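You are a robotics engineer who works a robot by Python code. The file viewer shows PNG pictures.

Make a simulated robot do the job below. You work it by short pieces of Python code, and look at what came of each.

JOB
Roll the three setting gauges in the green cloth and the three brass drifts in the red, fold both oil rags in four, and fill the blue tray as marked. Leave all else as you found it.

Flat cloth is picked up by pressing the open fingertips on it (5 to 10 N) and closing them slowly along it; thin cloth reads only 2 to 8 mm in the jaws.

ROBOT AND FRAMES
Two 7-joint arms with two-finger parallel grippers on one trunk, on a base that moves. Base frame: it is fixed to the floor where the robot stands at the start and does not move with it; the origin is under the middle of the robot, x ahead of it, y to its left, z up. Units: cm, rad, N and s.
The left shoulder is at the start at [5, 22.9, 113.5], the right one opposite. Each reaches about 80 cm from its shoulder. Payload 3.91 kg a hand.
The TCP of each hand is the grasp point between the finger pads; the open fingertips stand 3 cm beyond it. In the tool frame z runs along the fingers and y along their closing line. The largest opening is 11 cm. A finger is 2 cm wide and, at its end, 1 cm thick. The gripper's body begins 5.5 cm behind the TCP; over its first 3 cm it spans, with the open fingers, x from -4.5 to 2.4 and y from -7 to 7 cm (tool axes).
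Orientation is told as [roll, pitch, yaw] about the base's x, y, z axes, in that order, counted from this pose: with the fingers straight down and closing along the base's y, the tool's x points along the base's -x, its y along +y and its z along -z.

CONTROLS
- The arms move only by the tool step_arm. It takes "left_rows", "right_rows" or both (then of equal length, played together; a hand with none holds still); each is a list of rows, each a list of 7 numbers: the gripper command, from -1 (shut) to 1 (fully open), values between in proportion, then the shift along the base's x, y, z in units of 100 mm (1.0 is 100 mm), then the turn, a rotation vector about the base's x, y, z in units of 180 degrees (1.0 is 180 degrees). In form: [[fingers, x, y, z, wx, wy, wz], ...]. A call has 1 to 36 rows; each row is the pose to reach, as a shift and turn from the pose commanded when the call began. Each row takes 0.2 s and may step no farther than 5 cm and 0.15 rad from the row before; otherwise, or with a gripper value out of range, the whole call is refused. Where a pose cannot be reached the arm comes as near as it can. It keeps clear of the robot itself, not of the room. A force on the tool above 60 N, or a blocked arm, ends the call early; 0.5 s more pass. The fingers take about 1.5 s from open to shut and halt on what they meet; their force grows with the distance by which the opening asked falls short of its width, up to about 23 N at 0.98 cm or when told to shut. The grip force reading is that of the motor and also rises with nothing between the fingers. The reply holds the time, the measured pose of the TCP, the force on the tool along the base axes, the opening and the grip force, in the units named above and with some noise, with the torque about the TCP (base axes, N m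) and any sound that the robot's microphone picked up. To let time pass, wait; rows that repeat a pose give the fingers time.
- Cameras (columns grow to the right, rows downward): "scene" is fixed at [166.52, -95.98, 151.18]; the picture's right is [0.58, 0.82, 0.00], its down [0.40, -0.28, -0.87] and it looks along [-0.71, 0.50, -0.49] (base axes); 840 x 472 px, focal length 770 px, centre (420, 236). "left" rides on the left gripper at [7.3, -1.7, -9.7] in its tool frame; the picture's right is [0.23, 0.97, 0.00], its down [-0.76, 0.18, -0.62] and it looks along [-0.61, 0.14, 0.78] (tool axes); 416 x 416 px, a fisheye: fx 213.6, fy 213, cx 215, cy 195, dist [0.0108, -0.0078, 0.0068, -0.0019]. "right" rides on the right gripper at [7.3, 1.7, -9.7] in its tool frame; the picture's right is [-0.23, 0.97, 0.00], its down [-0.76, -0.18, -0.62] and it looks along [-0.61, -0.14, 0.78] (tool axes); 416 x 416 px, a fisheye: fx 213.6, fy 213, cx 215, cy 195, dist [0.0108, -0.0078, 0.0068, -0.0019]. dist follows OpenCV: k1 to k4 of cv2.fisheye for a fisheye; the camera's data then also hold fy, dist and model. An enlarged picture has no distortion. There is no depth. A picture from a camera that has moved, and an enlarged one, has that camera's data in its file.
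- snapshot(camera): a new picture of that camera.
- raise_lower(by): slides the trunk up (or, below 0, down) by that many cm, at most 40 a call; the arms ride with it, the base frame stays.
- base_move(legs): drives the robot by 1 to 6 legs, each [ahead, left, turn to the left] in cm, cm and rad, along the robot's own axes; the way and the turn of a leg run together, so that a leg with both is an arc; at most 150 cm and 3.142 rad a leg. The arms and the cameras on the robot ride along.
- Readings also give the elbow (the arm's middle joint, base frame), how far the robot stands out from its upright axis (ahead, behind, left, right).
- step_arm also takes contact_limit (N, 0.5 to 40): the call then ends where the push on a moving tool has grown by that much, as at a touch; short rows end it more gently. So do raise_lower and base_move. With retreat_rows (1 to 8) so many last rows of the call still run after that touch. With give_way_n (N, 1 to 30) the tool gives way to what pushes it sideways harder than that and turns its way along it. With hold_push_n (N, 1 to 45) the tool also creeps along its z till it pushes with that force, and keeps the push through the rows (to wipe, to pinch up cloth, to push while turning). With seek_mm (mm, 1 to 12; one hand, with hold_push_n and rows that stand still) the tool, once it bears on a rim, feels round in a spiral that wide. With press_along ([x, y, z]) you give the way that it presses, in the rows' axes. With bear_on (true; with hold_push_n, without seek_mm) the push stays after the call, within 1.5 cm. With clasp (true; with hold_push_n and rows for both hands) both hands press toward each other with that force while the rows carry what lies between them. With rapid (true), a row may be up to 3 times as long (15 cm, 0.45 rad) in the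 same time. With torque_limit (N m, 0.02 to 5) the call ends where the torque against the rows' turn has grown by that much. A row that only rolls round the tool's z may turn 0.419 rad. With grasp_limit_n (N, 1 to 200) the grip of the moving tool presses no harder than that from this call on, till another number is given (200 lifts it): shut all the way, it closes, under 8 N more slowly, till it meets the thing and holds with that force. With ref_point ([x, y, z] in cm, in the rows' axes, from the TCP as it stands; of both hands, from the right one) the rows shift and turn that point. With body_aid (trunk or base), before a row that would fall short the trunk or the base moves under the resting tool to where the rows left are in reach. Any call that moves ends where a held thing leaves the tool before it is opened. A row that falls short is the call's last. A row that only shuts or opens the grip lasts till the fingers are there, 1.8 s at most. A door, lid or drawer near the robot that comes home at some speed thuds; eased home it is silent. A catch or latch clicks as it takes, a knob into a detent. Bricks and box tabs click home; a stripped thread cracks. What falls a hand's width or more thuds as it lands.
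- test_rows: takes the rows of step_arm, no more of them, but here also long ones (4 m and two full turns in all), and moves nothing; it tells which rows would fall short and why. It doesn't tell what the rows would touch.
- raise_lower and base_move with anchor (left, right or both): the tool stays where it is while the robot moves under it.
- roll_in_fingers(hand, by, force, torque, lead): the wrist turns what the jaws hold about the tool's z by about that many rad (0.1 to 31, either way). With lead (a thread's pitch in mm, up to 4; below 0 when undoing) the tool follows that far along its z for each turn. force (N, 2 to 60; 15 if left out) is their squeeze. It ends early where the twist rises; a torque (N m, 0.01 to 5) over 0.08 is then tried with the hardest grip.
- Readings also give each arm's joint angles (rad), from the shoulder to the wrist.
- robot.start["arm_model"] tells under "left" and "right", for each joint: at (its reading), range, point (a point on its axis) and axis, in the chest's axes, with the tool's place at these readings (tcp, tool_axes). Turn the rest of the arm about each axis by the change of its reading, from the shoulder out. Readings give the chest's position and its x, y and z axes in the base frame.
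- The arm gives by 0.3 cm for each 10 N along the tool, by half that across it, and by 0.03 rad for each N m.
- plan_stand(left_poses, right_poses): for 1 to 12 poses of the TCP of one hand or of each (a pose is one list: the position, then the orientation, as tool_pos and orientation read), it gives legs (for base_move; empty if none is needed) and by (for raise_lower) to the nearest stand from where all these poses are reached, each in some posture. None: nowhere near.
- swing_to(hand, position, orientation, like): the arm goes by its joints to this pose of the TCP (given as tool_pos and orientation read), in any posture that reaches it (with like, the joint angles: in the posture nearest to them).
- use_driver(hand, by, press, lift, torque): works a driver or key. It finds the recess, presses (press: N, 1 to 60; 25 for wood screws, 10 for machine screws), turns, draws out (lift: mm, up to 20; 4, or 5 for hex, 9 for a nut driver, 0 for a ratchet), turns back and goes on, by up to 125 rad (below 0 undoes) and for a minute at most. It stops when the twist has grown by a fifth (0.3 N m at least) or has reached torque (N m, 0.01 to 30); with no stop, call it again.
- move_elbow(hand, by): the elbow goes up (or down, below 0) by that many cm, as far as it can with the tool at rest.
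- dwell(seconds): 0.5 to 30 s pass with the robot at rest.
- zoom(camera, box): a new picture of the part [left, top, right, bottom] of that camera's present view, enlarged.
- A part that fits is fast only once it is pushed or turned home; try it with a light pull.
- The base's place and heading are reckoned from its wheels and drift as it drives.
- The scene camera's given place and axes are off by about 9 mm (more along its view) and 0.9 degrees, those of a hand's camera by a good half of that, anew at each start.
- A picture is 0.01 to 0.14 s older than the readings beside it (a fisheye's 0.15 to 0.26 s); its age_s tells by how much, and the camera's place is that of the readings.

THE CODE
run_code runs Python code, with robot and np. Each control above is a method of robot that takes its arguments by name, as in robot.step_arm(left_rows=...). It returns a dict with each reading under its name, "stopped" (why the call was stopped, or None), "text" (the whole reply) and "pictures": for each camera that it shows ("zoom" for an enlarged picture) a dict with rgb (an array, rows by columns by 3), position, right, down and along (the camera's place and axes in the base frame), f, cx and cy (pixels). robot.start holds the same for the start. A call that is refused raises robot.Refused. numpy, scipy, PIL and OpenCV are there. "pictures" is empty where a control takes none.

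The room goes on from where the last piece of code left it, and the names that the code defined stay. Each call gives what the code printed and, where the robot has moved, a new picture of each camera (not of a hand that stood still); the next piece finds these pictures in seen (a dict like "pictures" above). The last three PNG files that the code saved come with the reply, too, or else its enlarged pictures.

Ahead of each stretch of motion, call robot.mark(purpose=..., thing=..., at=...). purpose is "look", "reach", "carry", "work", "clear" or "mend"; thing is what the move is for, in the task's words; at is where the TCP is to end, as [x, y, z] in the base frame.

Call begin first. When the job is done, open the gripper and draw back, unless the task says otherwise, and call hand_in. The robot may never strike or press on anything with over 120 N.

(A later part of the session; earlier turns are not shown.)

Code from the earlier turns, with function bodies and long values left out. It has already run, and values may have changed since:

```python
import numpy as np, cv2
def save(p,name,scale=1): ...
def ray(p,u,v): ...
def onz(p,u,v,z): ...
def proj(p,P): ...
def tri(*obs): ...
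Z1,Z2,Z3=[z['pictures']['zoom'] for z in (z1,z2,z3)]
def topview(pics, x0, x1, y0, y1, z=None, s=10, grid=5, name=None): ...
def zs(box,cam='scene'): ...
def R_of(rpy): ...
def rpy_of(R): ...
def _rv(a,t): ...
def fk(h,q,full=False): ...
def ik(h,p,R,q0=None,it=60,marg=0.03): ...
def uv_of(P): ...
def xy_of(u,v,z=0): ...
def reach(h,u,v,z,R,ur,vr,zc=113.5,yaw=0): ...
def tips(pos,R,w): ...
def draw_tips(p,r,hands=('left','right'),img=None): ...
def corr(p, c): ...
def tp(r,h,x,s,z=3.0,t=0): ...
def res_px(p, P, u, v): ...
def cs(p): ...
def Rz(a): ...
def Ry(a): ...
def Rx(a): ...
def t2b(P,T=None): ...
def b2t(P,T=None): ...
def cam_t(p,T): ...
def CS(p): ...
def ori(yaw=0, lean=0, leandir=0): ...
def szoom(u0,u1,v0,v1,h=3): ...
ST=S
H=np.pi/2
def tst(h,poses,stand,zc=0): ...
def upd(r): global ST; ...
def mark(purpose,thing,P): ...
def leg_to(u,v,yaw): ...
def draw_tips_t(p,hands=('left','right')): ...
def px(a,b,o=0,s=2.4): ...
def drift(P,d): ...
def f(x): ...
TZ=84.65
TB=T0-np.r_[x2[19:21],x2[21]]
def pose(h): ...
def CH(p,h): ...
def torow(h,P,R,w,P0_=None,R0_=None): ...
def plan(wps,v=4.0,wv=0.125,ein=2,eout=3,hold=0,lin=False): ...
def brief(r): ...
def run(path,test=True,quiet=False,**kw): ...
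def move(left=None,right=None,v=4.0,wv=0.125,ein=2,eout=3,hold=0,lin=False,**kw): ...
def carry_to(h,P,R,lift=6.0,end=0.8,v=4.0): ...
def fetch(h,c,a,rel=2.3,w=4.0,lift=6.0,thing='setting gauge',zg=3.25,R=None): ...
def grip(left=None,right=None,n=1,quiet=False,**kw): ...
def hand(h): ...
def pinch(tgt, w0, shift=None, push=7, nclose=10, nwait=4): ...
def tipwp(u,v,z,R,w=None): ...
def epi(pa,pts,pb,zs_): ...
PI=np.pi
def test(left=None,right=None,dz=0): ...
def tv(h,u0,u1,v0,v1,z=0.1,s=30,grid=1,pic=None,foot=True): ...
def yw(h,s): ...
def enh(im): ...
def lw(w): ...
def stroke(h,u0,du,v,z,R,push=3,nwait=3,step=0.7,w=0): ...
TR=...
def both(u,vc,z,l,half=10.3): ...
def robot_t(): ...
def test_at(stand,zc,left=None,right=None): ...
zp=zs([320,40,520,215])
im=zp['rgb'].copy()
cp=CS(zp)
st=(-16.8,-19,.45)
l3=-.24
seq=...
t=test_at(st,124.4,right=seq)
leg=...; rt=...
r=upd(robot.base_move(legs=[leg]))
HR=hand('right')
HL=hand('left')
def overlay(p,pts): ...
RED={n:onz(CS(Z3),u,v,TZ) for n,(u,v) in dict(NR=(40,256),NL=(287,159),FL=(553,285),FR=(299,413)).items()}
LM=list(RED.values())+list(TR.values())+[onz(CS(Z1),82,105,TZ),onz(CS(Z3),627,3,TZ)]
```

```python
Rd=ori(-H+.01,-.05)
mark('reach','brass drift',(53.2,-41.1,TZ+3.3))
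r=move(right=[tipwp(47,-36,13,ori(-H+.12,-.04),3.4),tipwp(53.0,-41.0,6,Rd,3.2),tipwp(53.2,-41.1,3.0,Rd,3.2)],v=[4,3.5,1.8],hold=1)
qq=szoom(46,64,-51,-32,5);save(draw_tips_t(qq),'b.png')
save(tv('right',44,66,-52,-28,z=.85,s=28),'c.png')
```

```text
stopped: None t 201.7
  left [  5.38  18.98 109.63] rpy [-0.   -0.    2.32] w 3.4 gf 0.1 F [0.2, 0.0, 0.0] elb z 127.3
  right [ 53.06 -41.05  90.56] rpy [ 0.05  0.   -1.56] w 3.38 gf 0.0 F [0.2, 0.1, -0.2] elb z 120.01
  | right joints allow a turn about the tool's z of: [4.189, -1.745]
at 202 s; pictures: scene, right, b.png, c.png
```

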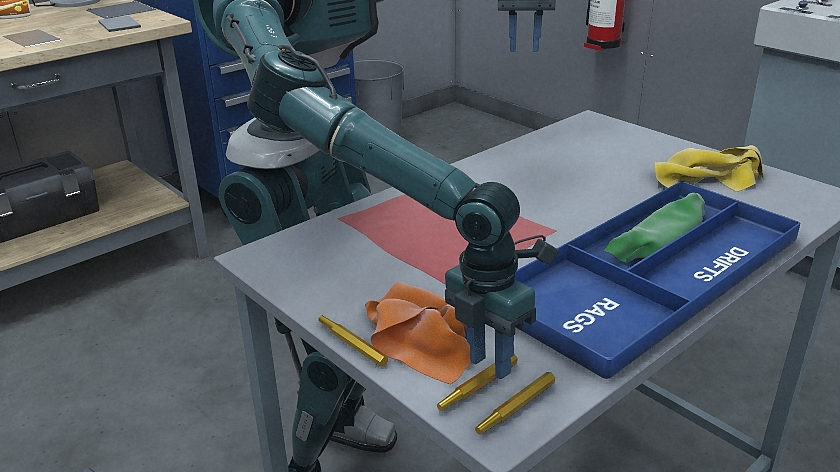

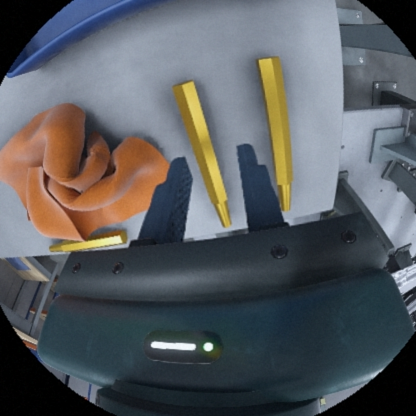

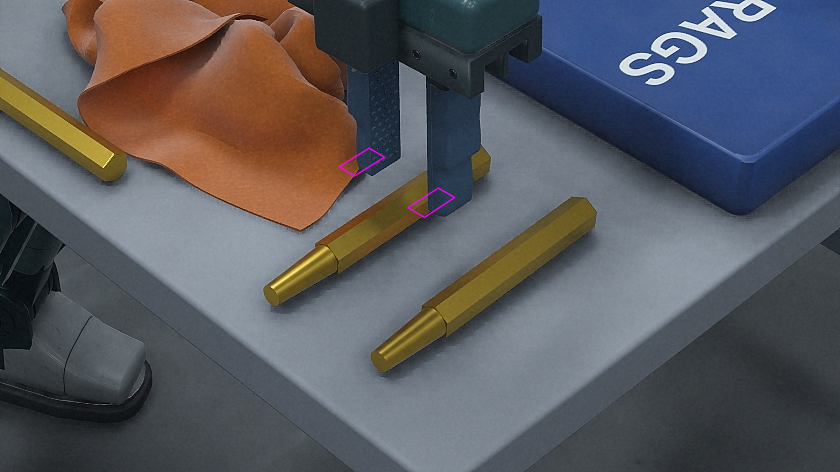

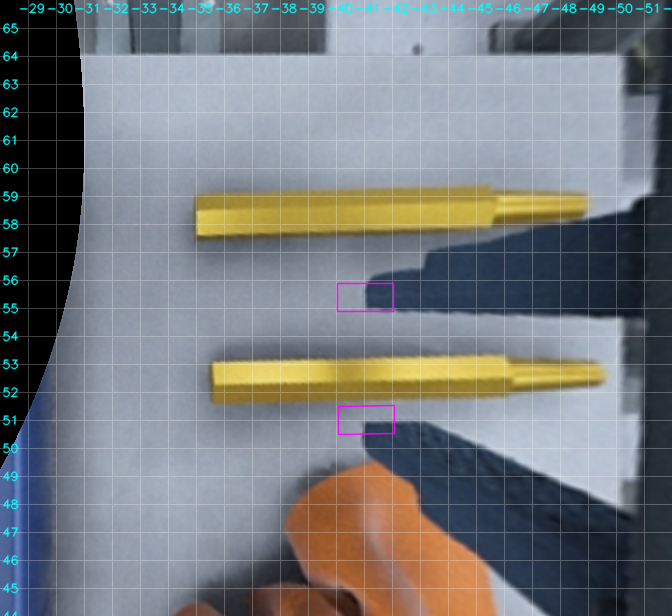

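```python
Rd=ori(-H+.02,-.03)
r=move(right=[tipwp(52.55,-41.6,2.1,Rd,3.0),tipwp(52.5,-41.65,0.2,Rd,3.0)],v=[.8,.8],contact_limit=4,quiet=True)
r=grip(right=0)
qq=szoom(46,60,-51,-32,5);save(draw_tips_t(qq),'b.png')
```

```text
stopped: None t 204.3
  left [  5.37  18.98 109.64] rpy [-0.   -0.    2.32] w 3.4 gf 0.1 F [0.0, 0.0, 0.0] elb z 127.3
  right [ 52.38 -41.69  87.93] rpy [ 0.03  0.   -1.55] w 1.65 gf 22.8 F [0.0, 0.2, -0.1] elb z 118.6
  | right joints allow a turn about the tool's z of: [4.363, -1.745]
at 204 s; pictures: scene, right, b.png
```

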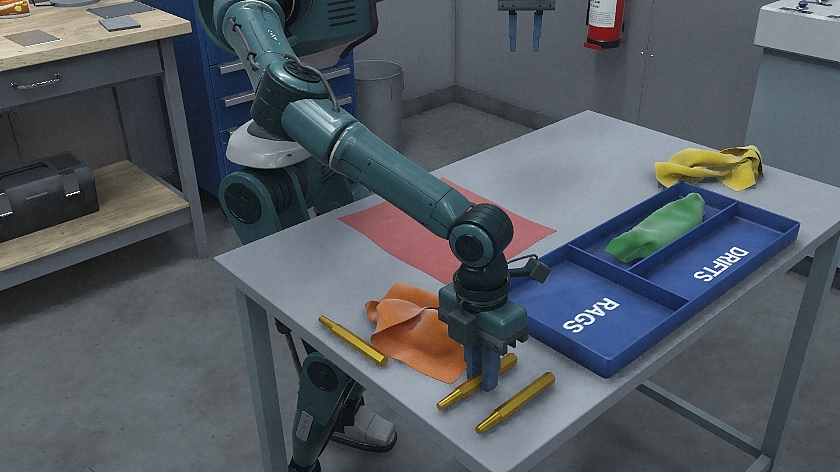

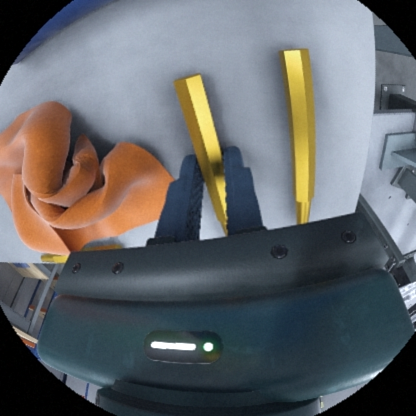

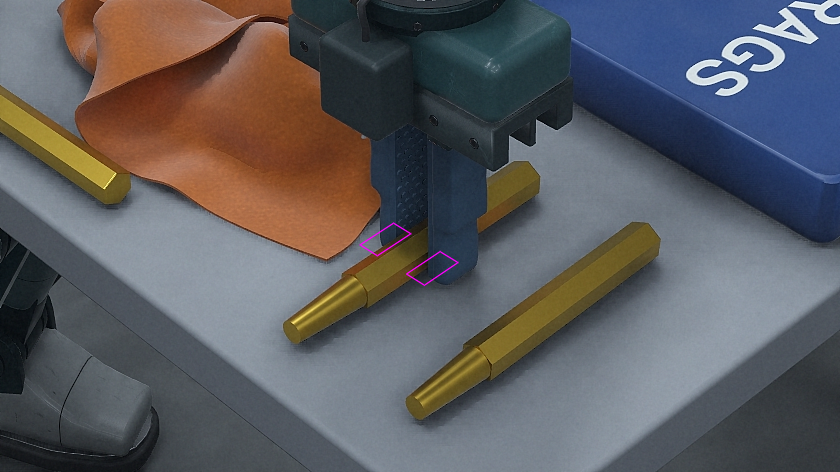

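```python
Rc=ori(-H-0.018)
tg=np.array([16.2,-13.8,TZ+3.5]);P,R=pose('right')
mark('carry','brass drift',tg)
wp=[(P+[0,0,4],R),(P+[-4,3,9.5],None),(tg+[9,-6,8],Rc),(tg+[0.4,-.3,3.6],Rc),(tg+[0,0,0.9],Rc)]
r=move(right=wp,v=[2.5,3.5,4.3,3.5,1.8],hold=1)
qq=szoom(0,24,-29,0,5);save(draw_tips_t(qq),'b.png')
save(tv('right',0,26,-22,2,z=.1,s=28),'c.png')
```

```text
stopped: None t 208.4
  left [  5.38  18.99 109.64] rpy [-0.   -0.    2.32] w 3.4 gf 0.0 F [0.1, 0.0, 0.0] elb z 127.2
  right [ 16.26 -13.82  89.04] rpy [ 0.   -0.   -1.58] w 1.65 gf 23.0 F [-0.1, 0.7, -2.5] elb z 118.9
  | right joints allow a turn about the tool's z of: [3.142, -3.665]
at 208 s; pictures: scene, right, b.png, c.png
```

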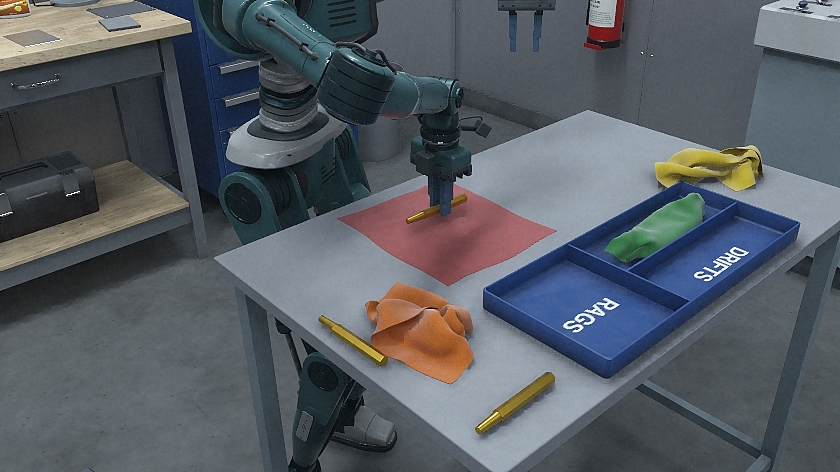

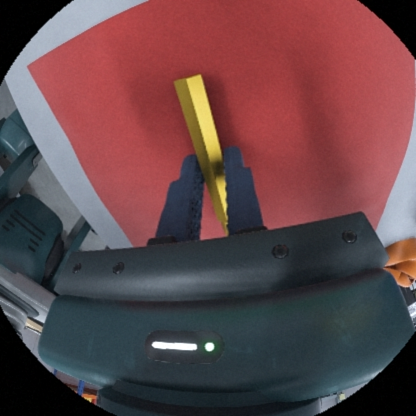

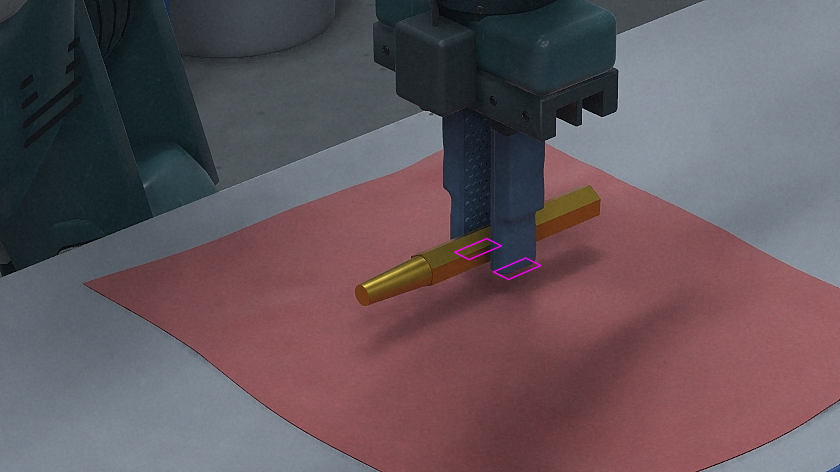

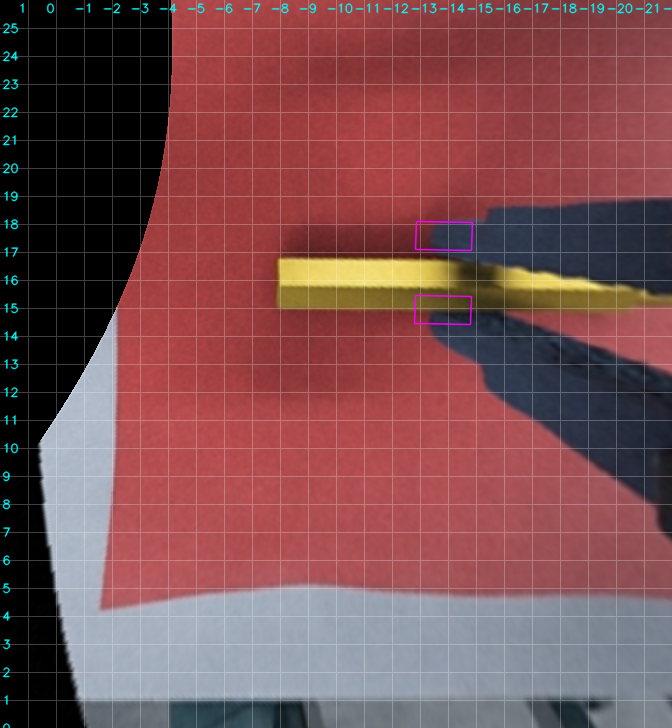

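```python
r=move(right=[(np.array([16.7,-14.1,TZ+3.9]),Rc),(np.array([16.7,-14.1,TZ+3.25]),Rc)],v=[.6,.35],contact_limit=3)
zpl=pose('right')[0][2];print(zpl-TZ)
mark('clear','brass drift',(16.7,-14.1,TZ+7))
grip(right=2.4,quiet=True)
Rd=ori(-H+.02,-.2);P,R=pose('right')
mark('reach','brass drift',(57.8,-41.1,TZ+3.3))
wp=[(P+[0,0,3],R,2.4),(P+[5,-3,8],None,2.8),tipwp(51,-37.5,10,ori(-H+.02,-.16),3.4),tipwp(57.7,-41.0,4.5,Rd,3.4),tipwp(58.3,-41.1,2.6,Rd,3.4)]
r=move(right=wp,v=[2.5,3.5,4.3,3.3,1.6],hold=1)
qq=szoom(50,66,-51,-32,5);save(draw_tips_t(qq),'b.png')
save(tv('right',48,68,-52,-28,z=.85,s=28),'c.png')
qq=szoom(0,24,-29,0,5);save(qq,'a.png')
```

```text
stopped: None t 209.8
  left [  5.37  18.98 109.65] rpy [-0.   -0.    2.32] w 3.4 gf 0.0 F [0.1, 0.1, 0.0] elb z 127.2
  right [ 16.67 -14.1   87.88] rpy [-0.    0.   -1.59] w 1.65 gf 23.2 F [0.0, 0.4, -2.4] elb z 118.29
  | right joints allow a turn about the tool's z of: [3.142, -3.665]
3.226871701262823
stopped: None t 214.6
  left [  5.37  18.98 109.65] rpy [-0.   -0.    2.32] w 3.4 gf 0.1 F [0.6, -0.1, 0.2] elb z 127.2
  right [ 57.61 -41.07  90.24] rpy [ 0.2  -0.   -1.55] w 3.35 gf 0.2 F [0.0, -0.2, -0.7] elb z 118.6
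  | right joints allow a turn about the tool's z of: [4.363, -1.571]
at 215 s; pictures: scene, right, b.png, c.png, a.png
```

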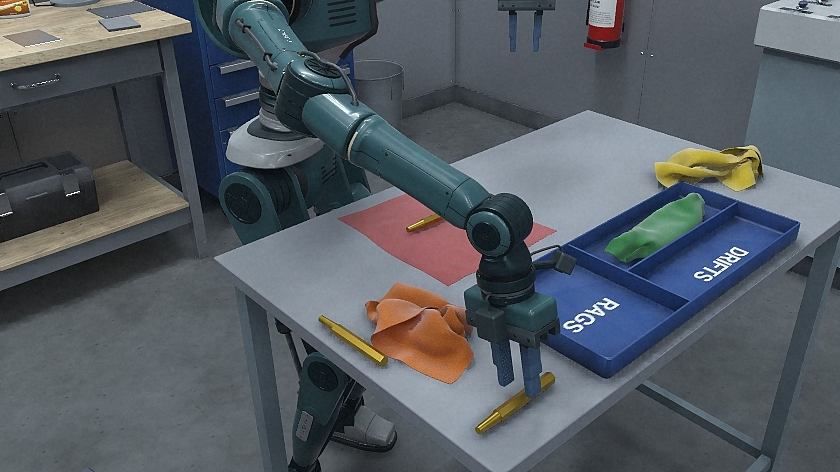

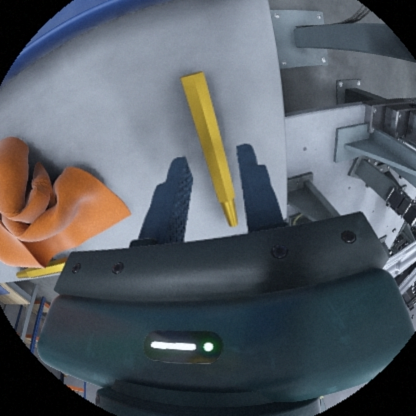

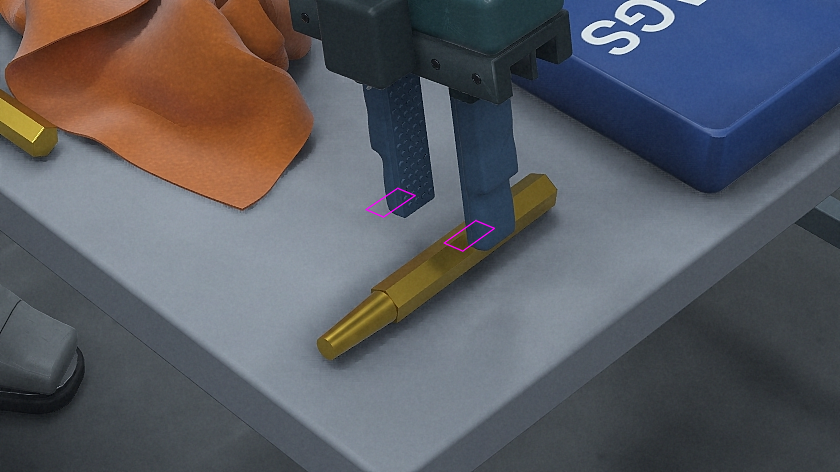

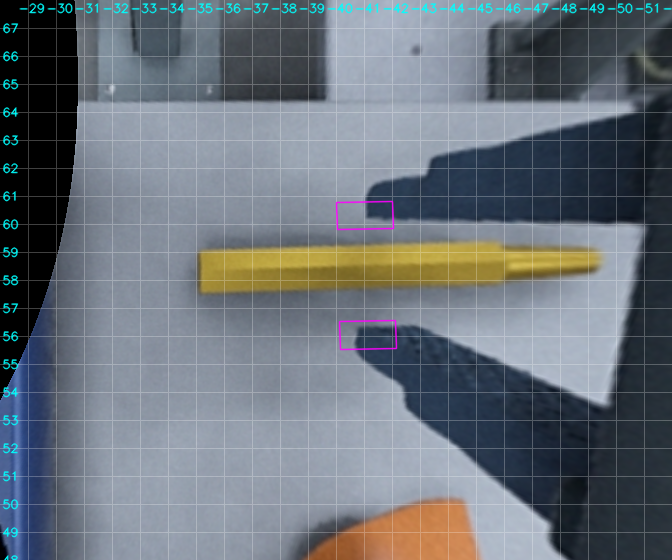

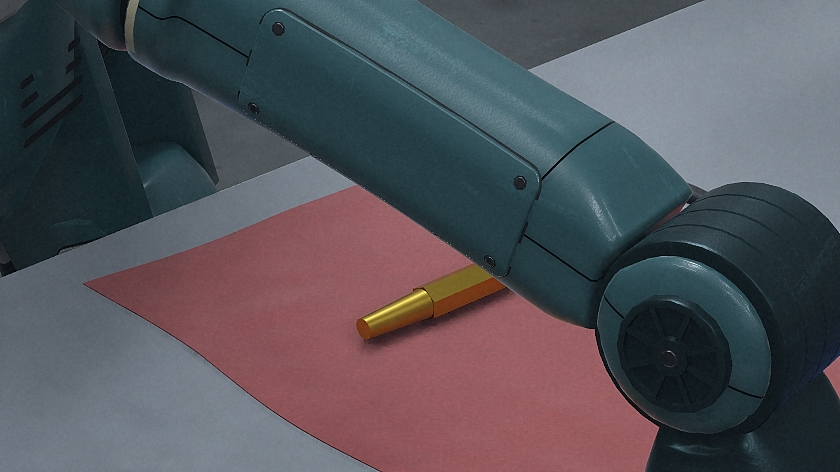

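```python
for l in (-.1,-.13,-.16,-.2):
    Rd=ori(-H+.02,l);wp=[tipwp(58.45,-41.3,1.8,Rd,2.8),tipwp(58.55,-41.3,0.05-2.3*l,Rd,2.6)]
    t=test(right=wp)
    if 'every row' in t: break
print(l,t)
r=move(right=wp,v=[.8,.8],contact_limit=4,quiet=True)
r=grip(right=0)
qq=szoom(50,66,-51,-32,5);save(qq,'b.png')
```

```text
-0.16 every row is in reach
stopped: stopped in row 6 (right hand): the force on the tool changed by as much as was asked; the commanded pose now lies on the row's line, as far along as the tool got t 216.5
  left [  5.35  18.99 109.63] rpy [-0.   -0.    2.32] w 3.4 gf 0.1 F [0.5, -0.1, 0.4] elb z 127.29
  right [ 58.15 -41.34  88.26] rpy [ 0.17 -0.01 -1.56] w 2.73 gf 0.1 F [-0.4, 0.4, 0.3] elb z 115.99
  | right joints allow a turn about the tool's z of: [4.538, -1.396]
  | stopped in row 6 (right hand): the force on the tool changed by as much as was asked; the commanded pose now lies on the row's line, as far along as the tool got
stopped: None t 217.3
  left [  5.36  18.99 109.65] rpy [-0.   -0.    2.32] w 3.4 gf 0.1 F [0.5, -0.1, 0.3] elb z 127.29
  right [ 58.15 -41.33  88.25] rpy [ 0.17 -0.01 -1.56] w 1.65 gf 23.0 F [-0.6, 0.6, -0.1] elb z 115.99
  | right joints allow a turn about the tool's z of: [4.538, -1.396]
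at 217 s; pictures: scene, right, b.png
```

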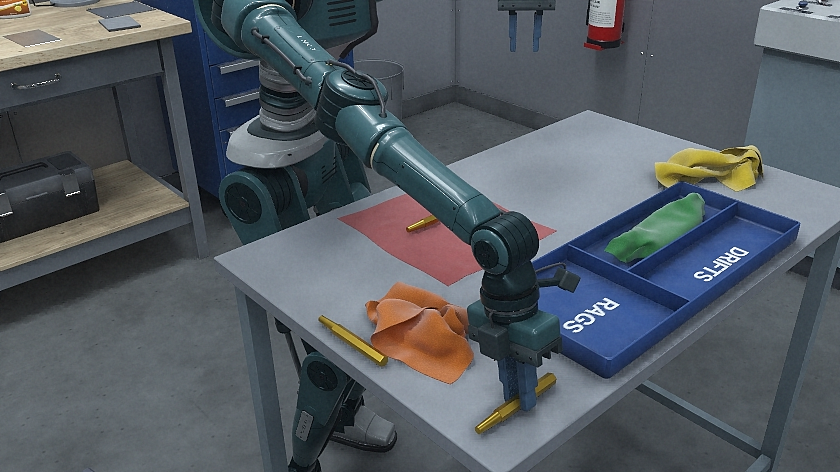

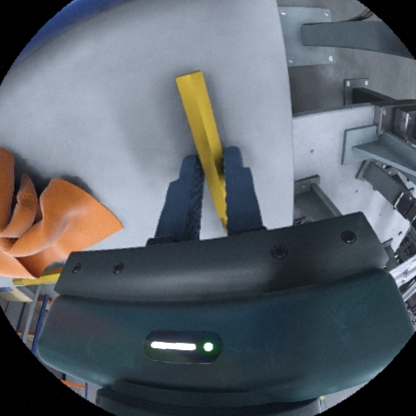

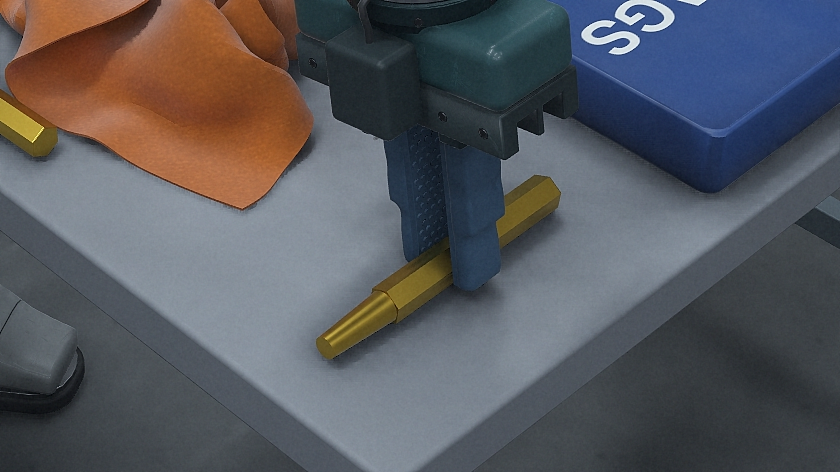

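```python
tg=np.array([13.55,-14.1,TZ+3.4]);P,R=pose('right')
mark('carry','brass drift',tg)
wp=[(P+[-.8,0,4],R),(P+[-5,3,9.5],None),(tg+[9,-6,8],Rc),(tg+[0.2,-.2,3.8],Rc),(tg+[0,0,0.7],Rc)]
r=move(right=wp,v=[2.5,3.5,4.3,3.3,1.4],hold=1,quiet=True)
r=move(right=[(tg,Rc)],v=.35,contact_limit=3)
qq=szoom(0,24,-29,0,5);save(qq,'a.png')
```

```text
stopped: None t 223.1
  left [  5.38  19.   109.67] rpy [-0.   -0.    2.32] w 3.4 gf 0.1 F [0.5, 0.4, 0.3] elb z 127.19
  right [ 13.56 -14.12  88.09] rpy [-0.01  0.   -1.59] w 1.62 gf 23.1 F [0.1, 0.4, -2.6] elb z 116.29
  | right joints allow a turn about the tool's z of: [3.142, -3.84]
at 223 s; pictures: scene, right, a.png
```

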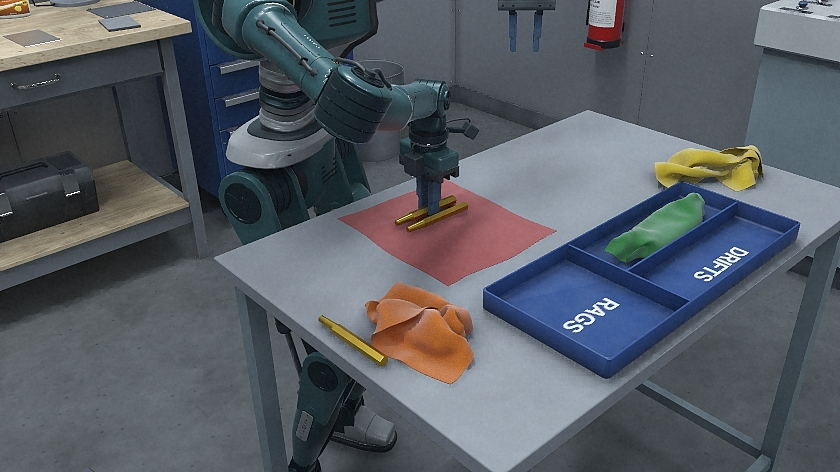

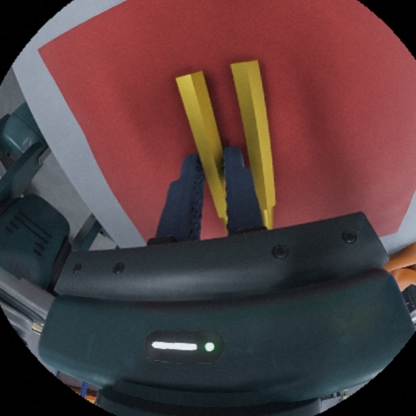

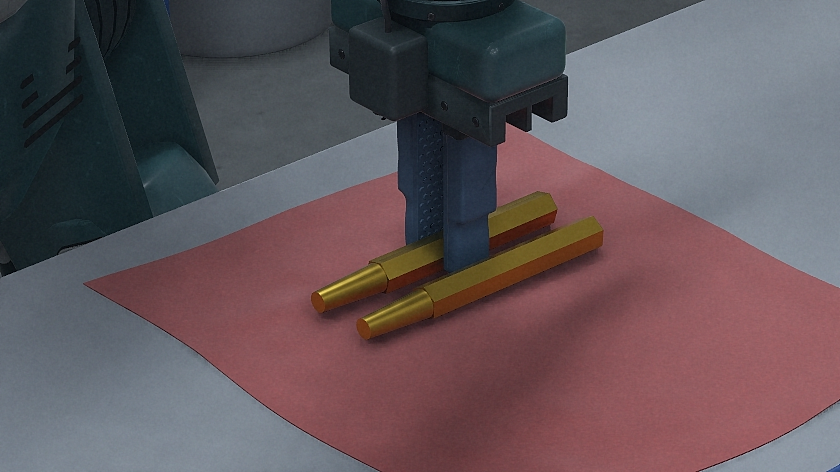

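```python
mark('clear','brass drift',(13.55,-14.1,TZ+7))
grip(right=2.1,quiet=True)
Rd=ori(-PI+.03);P,R=pose('right')
mark('reach','brass drift',(35.3,-48.8,TZ+3.3))
wp=[(P+[0,0,3],R,2.1),(P+[3,-5,8],ori(-H-.25),2.5),tipwp(31,-44,9,ori(-PI+.3),3.0),tipwp(35.0,-48.6,5.5,Rd,3.0),tipwp(35.3,-48.9,3.0,Rd,3.0)]
r=move(right=wp,v=[2.5,3.5,4.3,3.3,1.6],hold=1)
qq=szoom(26,44,-53,-40,5);save(draw_tips_t(qq),'b.png')
save(tv('right',24,52,-55,-31,z=.85,s=28),'c.png');OR0=hand('right')
```

```text
stopped: None t 227.7
  left [  5.38  18.99 109.67] rpy [-0.   -0.    2.32] w 3.4 gf 0.1 F [0.5, 0.3, 0.2] elb z 127.19
  right [ 35.32 -48.98  90.62] rpy [ 0.   -0.   -3.11] w 2.83 gf 0.1 F [0.1, 0.1, -0.6] elb z 122.98
  | right joints allow a turn about the tool's z of: [2.269, -3.491]
at 228 s; pictures: scene, right, b.png, c.png
```

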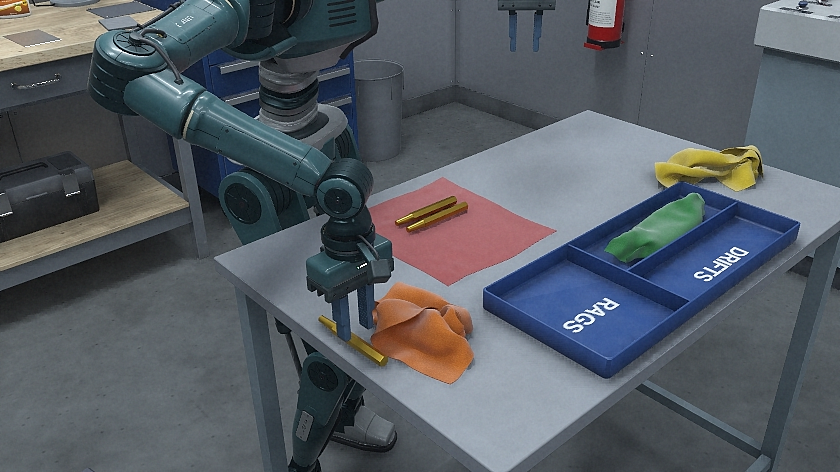

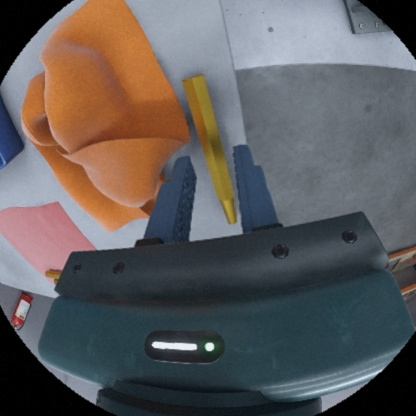

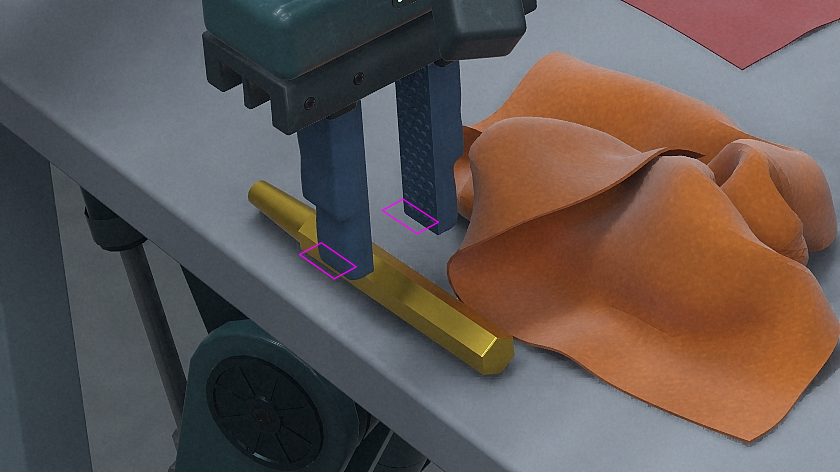

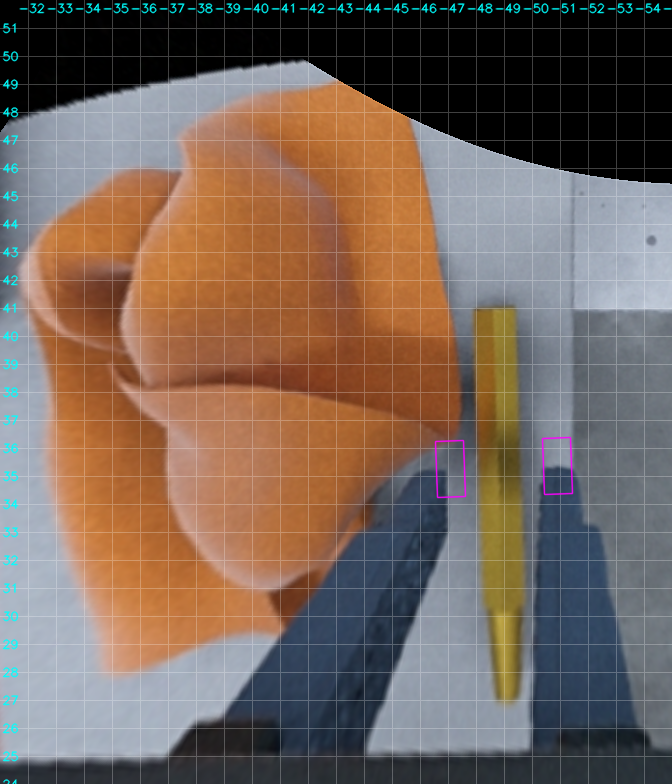

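```python
r=move(right=[tipwp(34.8,-48.85,2.0,Rd,2.8),tipwp(34.8,-48.85,0.35,Rd,2.8)],v=[.8,.8],contact_limit=4,quiet=True)
r=grip(right=0)
if 1.4<ST['right_grip_width']<1.9:
    tg=np.array([10.4,-14.1,TZ+3.35]);P,R=pose('right')
    mark('carry','brass drift',tg)
    wp=[(P+[0,0,4],R),(P+[-5,2,9.5],ori(-PI+.2)),(tg+[4,-7,8],ori(-H-.15)),(tg+[0.1,-.2,3.8],Rc),(tg+[0,0,0.7],Rc)]
    r=move(right=wp,v=[2.5,3.5,4.3,3.3,1.4],hold=1,quiet=True)
    r=move(right=[(tg,Rc)],v=.35,contact_limit=3)
qq=szoom(0,24,-29,0,5);save(qq,'a.png')
save(tv('right',0,26,-22,2,z=.9,s=28),'c.png')
```

```text
stopped: None t 230.2
  left [  5.38  19.   109.67] rpy [-0.   -0.    2.32] w 3.4 gf 0.2 F [0.6, 0.4, 0.2] elb z 127.19
  right [ 34.85 -48.87  88.05] rpy [-0.    0.   -3.11] w 1.65 gf 23.2 F [0.3, 0.4, -0.3] elb z 122.6
  | right joints allow a turn about the tool's z of: [2.269, -3.665]
stopped: None t 235.9
  left [  5.39  19.   109.67] rpy [-0.   -0.    2.32] w 3.4 gf 0.0 F [-0.1, -0.1, -0.1] elb z 127.09
  right [ 10.39 -14.04  88.04] rpy [ 0.01  0.   -1.59] w 1.65 gf 22.9 F [-0.2, 0.4, -2.6] elb z 113.31
  | right joints allow a turn about the tool's z of: [2.967, -4.014]
at 236 s; pictures: scene, right, a.png, c.png
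```

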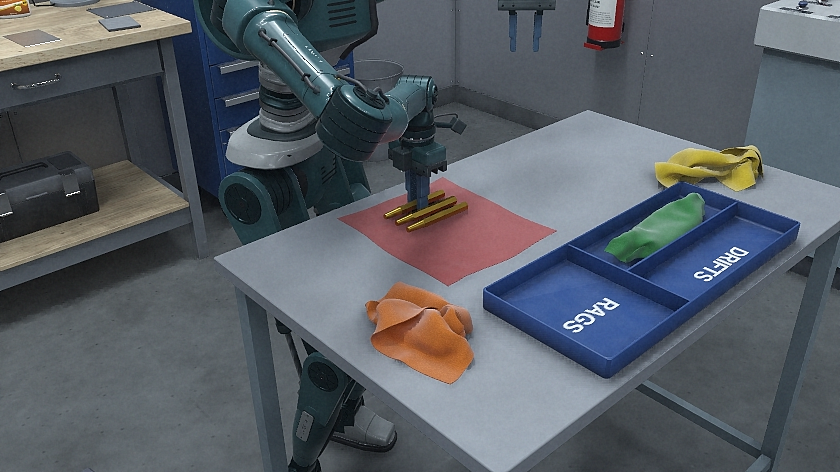

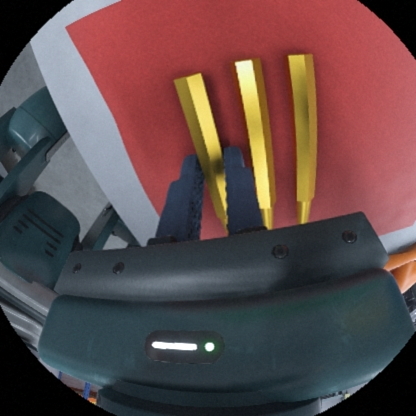

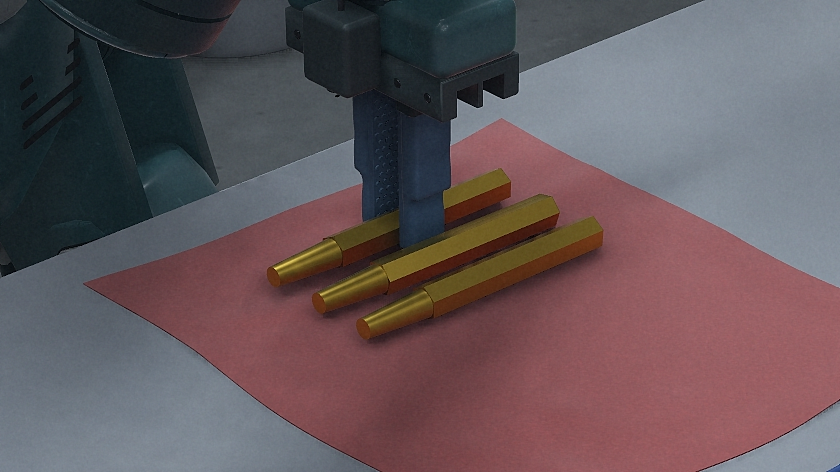

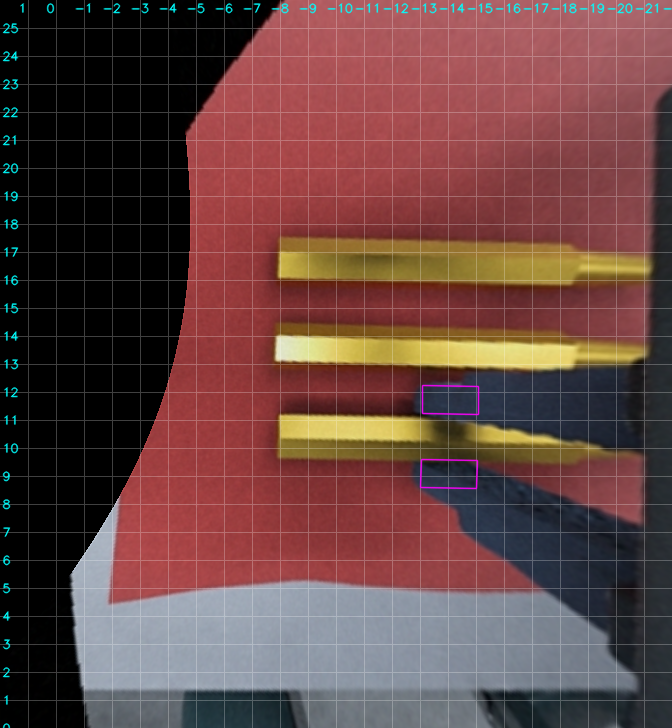

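```python
mark('clear','brass drift',(10.4,-14.1,TZ+10))
grip(right=2.1,quiet=True)
P,R=pose('right')
r=move(right=[(P+[0,0,3],R,2.1),(P+[0,0,7],ori(-H-.2),3.4)],v=[2.5,3],quiet=True)
mark('reach','red cloth',(3.8,-24.5,TZ+3))
r=upd(robot.base_move(legs=[leg_to(-19.5,-14.7,0)]));brief(r);print(robot_t())
HR=hand('right');HL=hand('left')
save(np.hstack([overlay(HL,LM),overlay(HR,LM)]),'a.png')
qq=szoom(0,24,-29,0,12);save(draw_tips_t(qq),'b.png')
```

```text
stopped: None t 240.2
  left [ 17.09  10.03 109.69] rpy [-0.   -0.    1.87] w 3.4 gf 0.1 F [0.3, 0.1, -0.2] elb z 127.11
  right [  6.74 -22.23  95.  ] rpy [ 0.   -0.   -2.22] w 3.24 gf 0.1 F [0.2, 0.4, -0.5] elb z 116.0
[-19.65 -14.44  -0.  ]
at 240 s; pictures: scene, right, left, a.png, b.png
```

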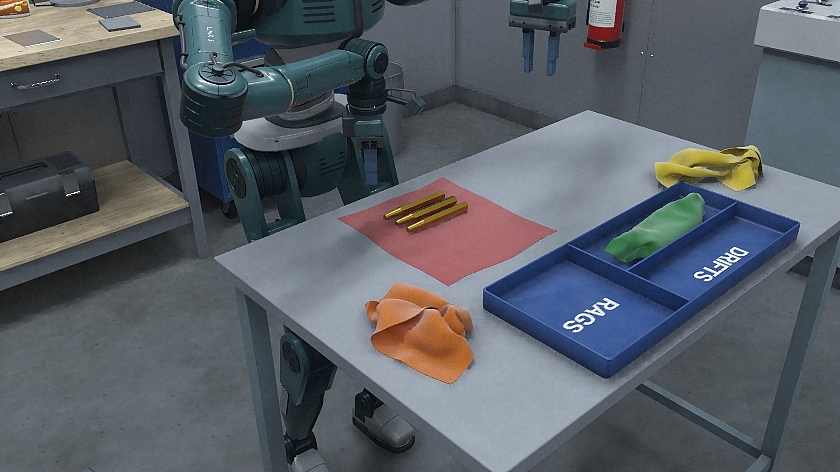

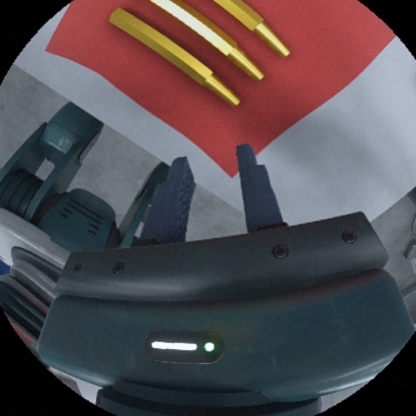

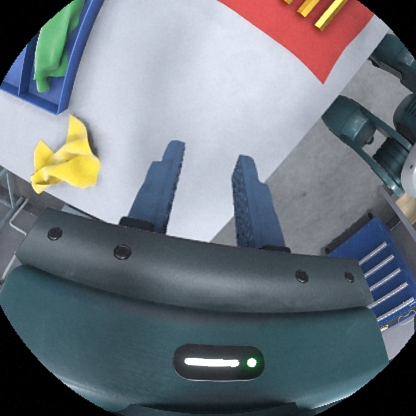

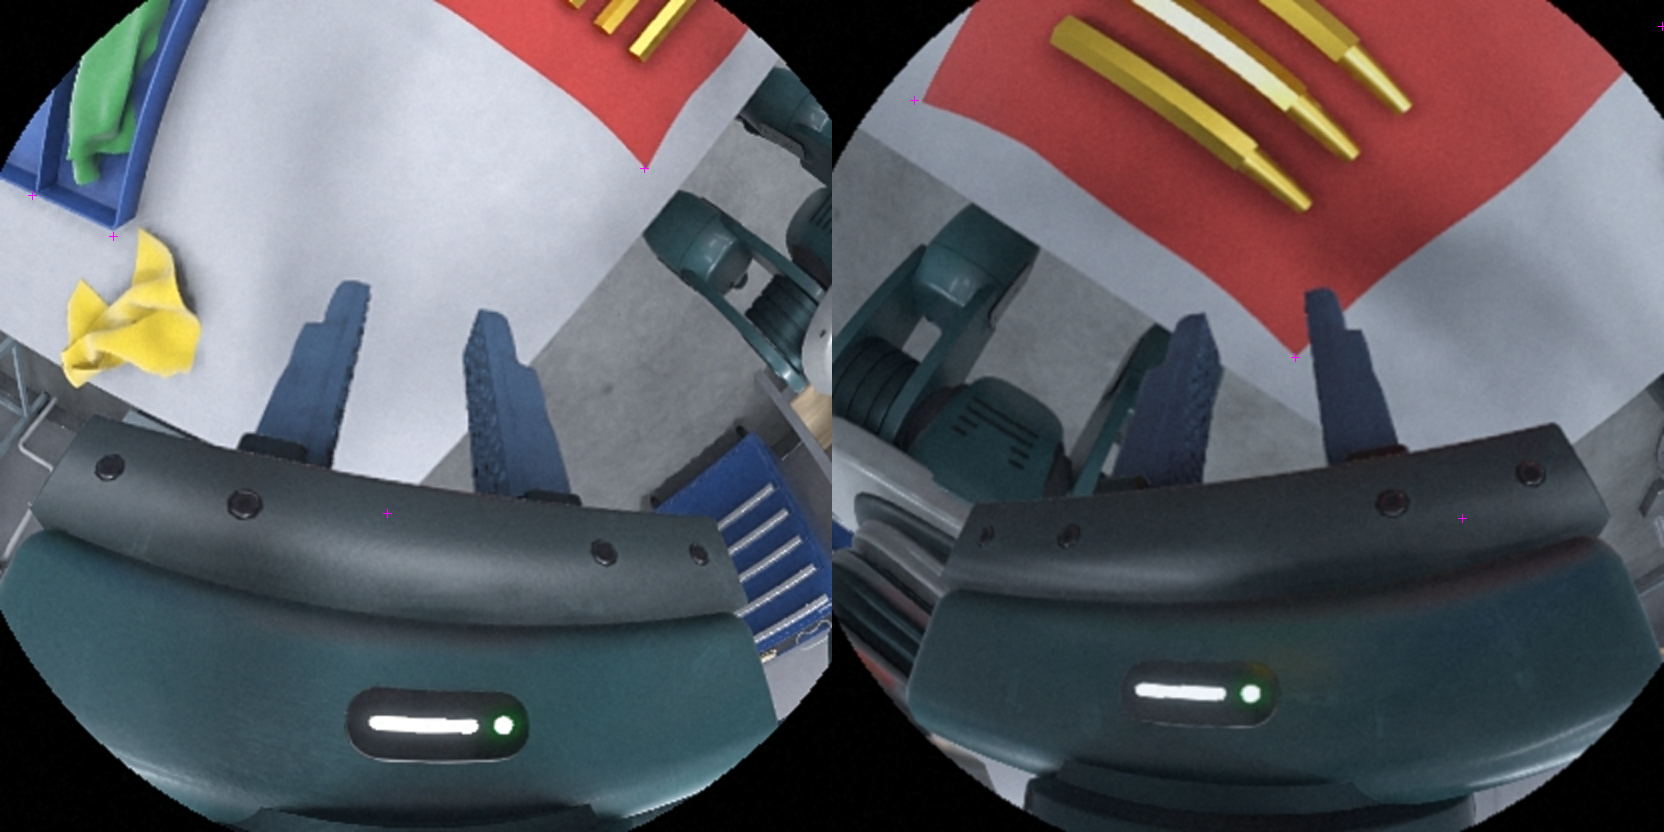

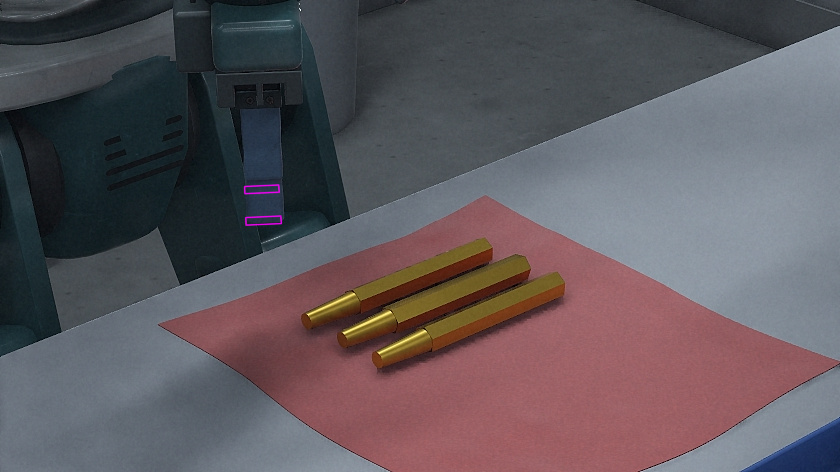

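```python
Rw=[tipwp(5.2,-23.8,5.5,ori(-PI+.4),3.4),tipwp(3.9,-24.6,3,ori(-PI-.08),3.4),tipwp(3.8,-24.6,1.3,ori(-PI-.1),3.4)]
Lw=[tipwp(8.5,-0.5,9,ori(PI-.4),3.4),tipwp(4.6,-4.3,3.5,ori(PI+.1),3.4),tipwp(4.3,-4.5,1.3,ori(PI+.12),3.4)]
mark('reach','red cloth',Rw[-1][0])
r=move(left=Lw,right=Rw,v=[4,3.3,1.6],hold=1)
save(np.hstack([tv('left',0,17,-12,2),tv('right',0,17,-31,-17)]),'c.png')
qq=szoom(0,18,-29,0,3);save(draw_tips_t(qq),'b.png')
```

```text
stopped: None t 243.6
  left [ 4.28 -4.49 88.91] rpy [ 0.    0.   -3.03] w 3.4 gf 0.0 F [-0.3, -0.1, 0.3] elb z 113.81
  right [  3.78 -24.63  88.97] rpy [0.   0.   3.04] w 3.24 gf 0.0 F [-0.1, 0.6, -0.4] elb z 110.3
  | left joints allow a turn about the tool's z of: [5.411, -1.745]
  | right joints allow a turn about the tool's z of: [1.745, -5.236]
at 244 s; pictures: scene, right, left, c.png, b.png
```

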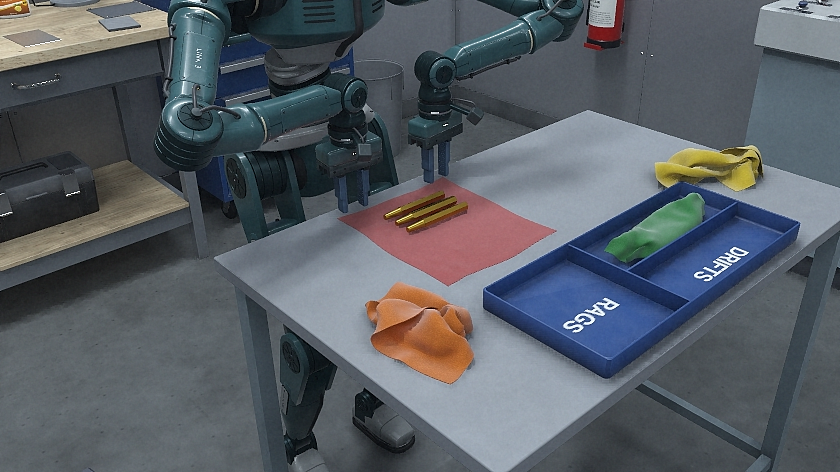

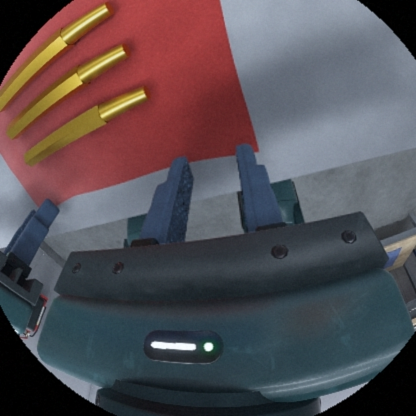

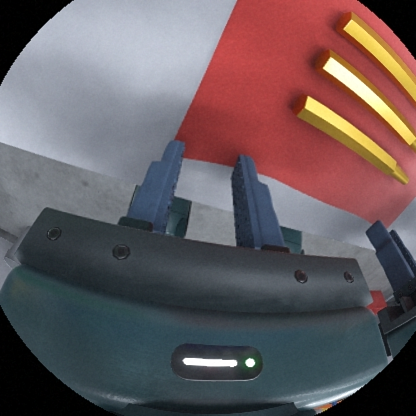

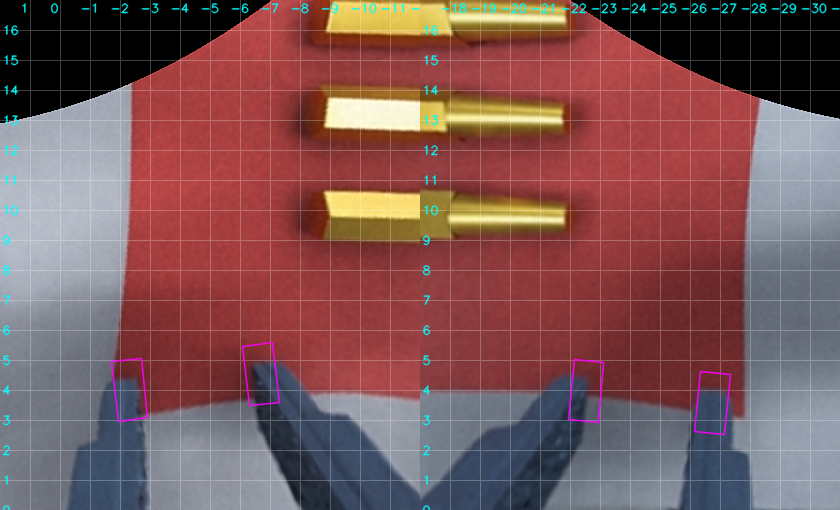

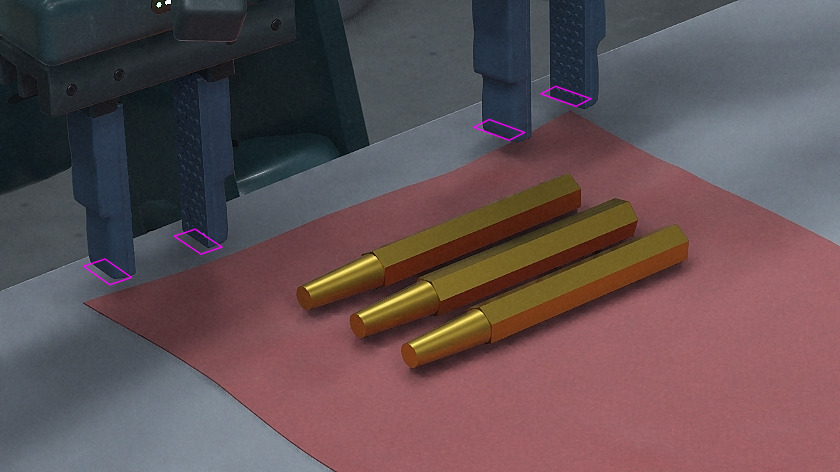

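```python
mark('work','red cloth',(3.85,-23.9,TZ+3))
RRn=ori(-PI-.1);RLn=ori(PI+.12)
r=pinch({'right':(np.array([3.85,-24.7,TZ+3.45]),RRn),'left':(np.array([3.8,-4.7,TZ+3.45]),RLn)},3.4,shift={'left':(0,-.8,0),'right':(0,.8,0)},nclose=9,nwait=3)
save(np.hstack([tv('left',0,17,-12,2),tv('right',0,17,-31,-17)]),'c.png')
qq=szoom(0,18,-29,0,3);save(qq,'b.png')
```

```text
stopped: None t 248.2
  left [ 3.77 -5.53 88.02] rpy [-0.01  0.   -3.02] w 0.0 gf 18.2 F [-0.5, 1.7, 9.0] elb z 112.6
  right [  3.87 -23.92  87.61] rpy [0.   0.   3.04] w 0.14 gf 23.1 F [1.2, -1.3, 6.3] elb z 109.39
  | left joints allow a turn about the tool's z of: [5.411, -1.745]
  | right joints allow a turn about the tool's z of: [1.745, -5.411]
at 248 s; pictures: scene, right, left, c.png, b.png
```

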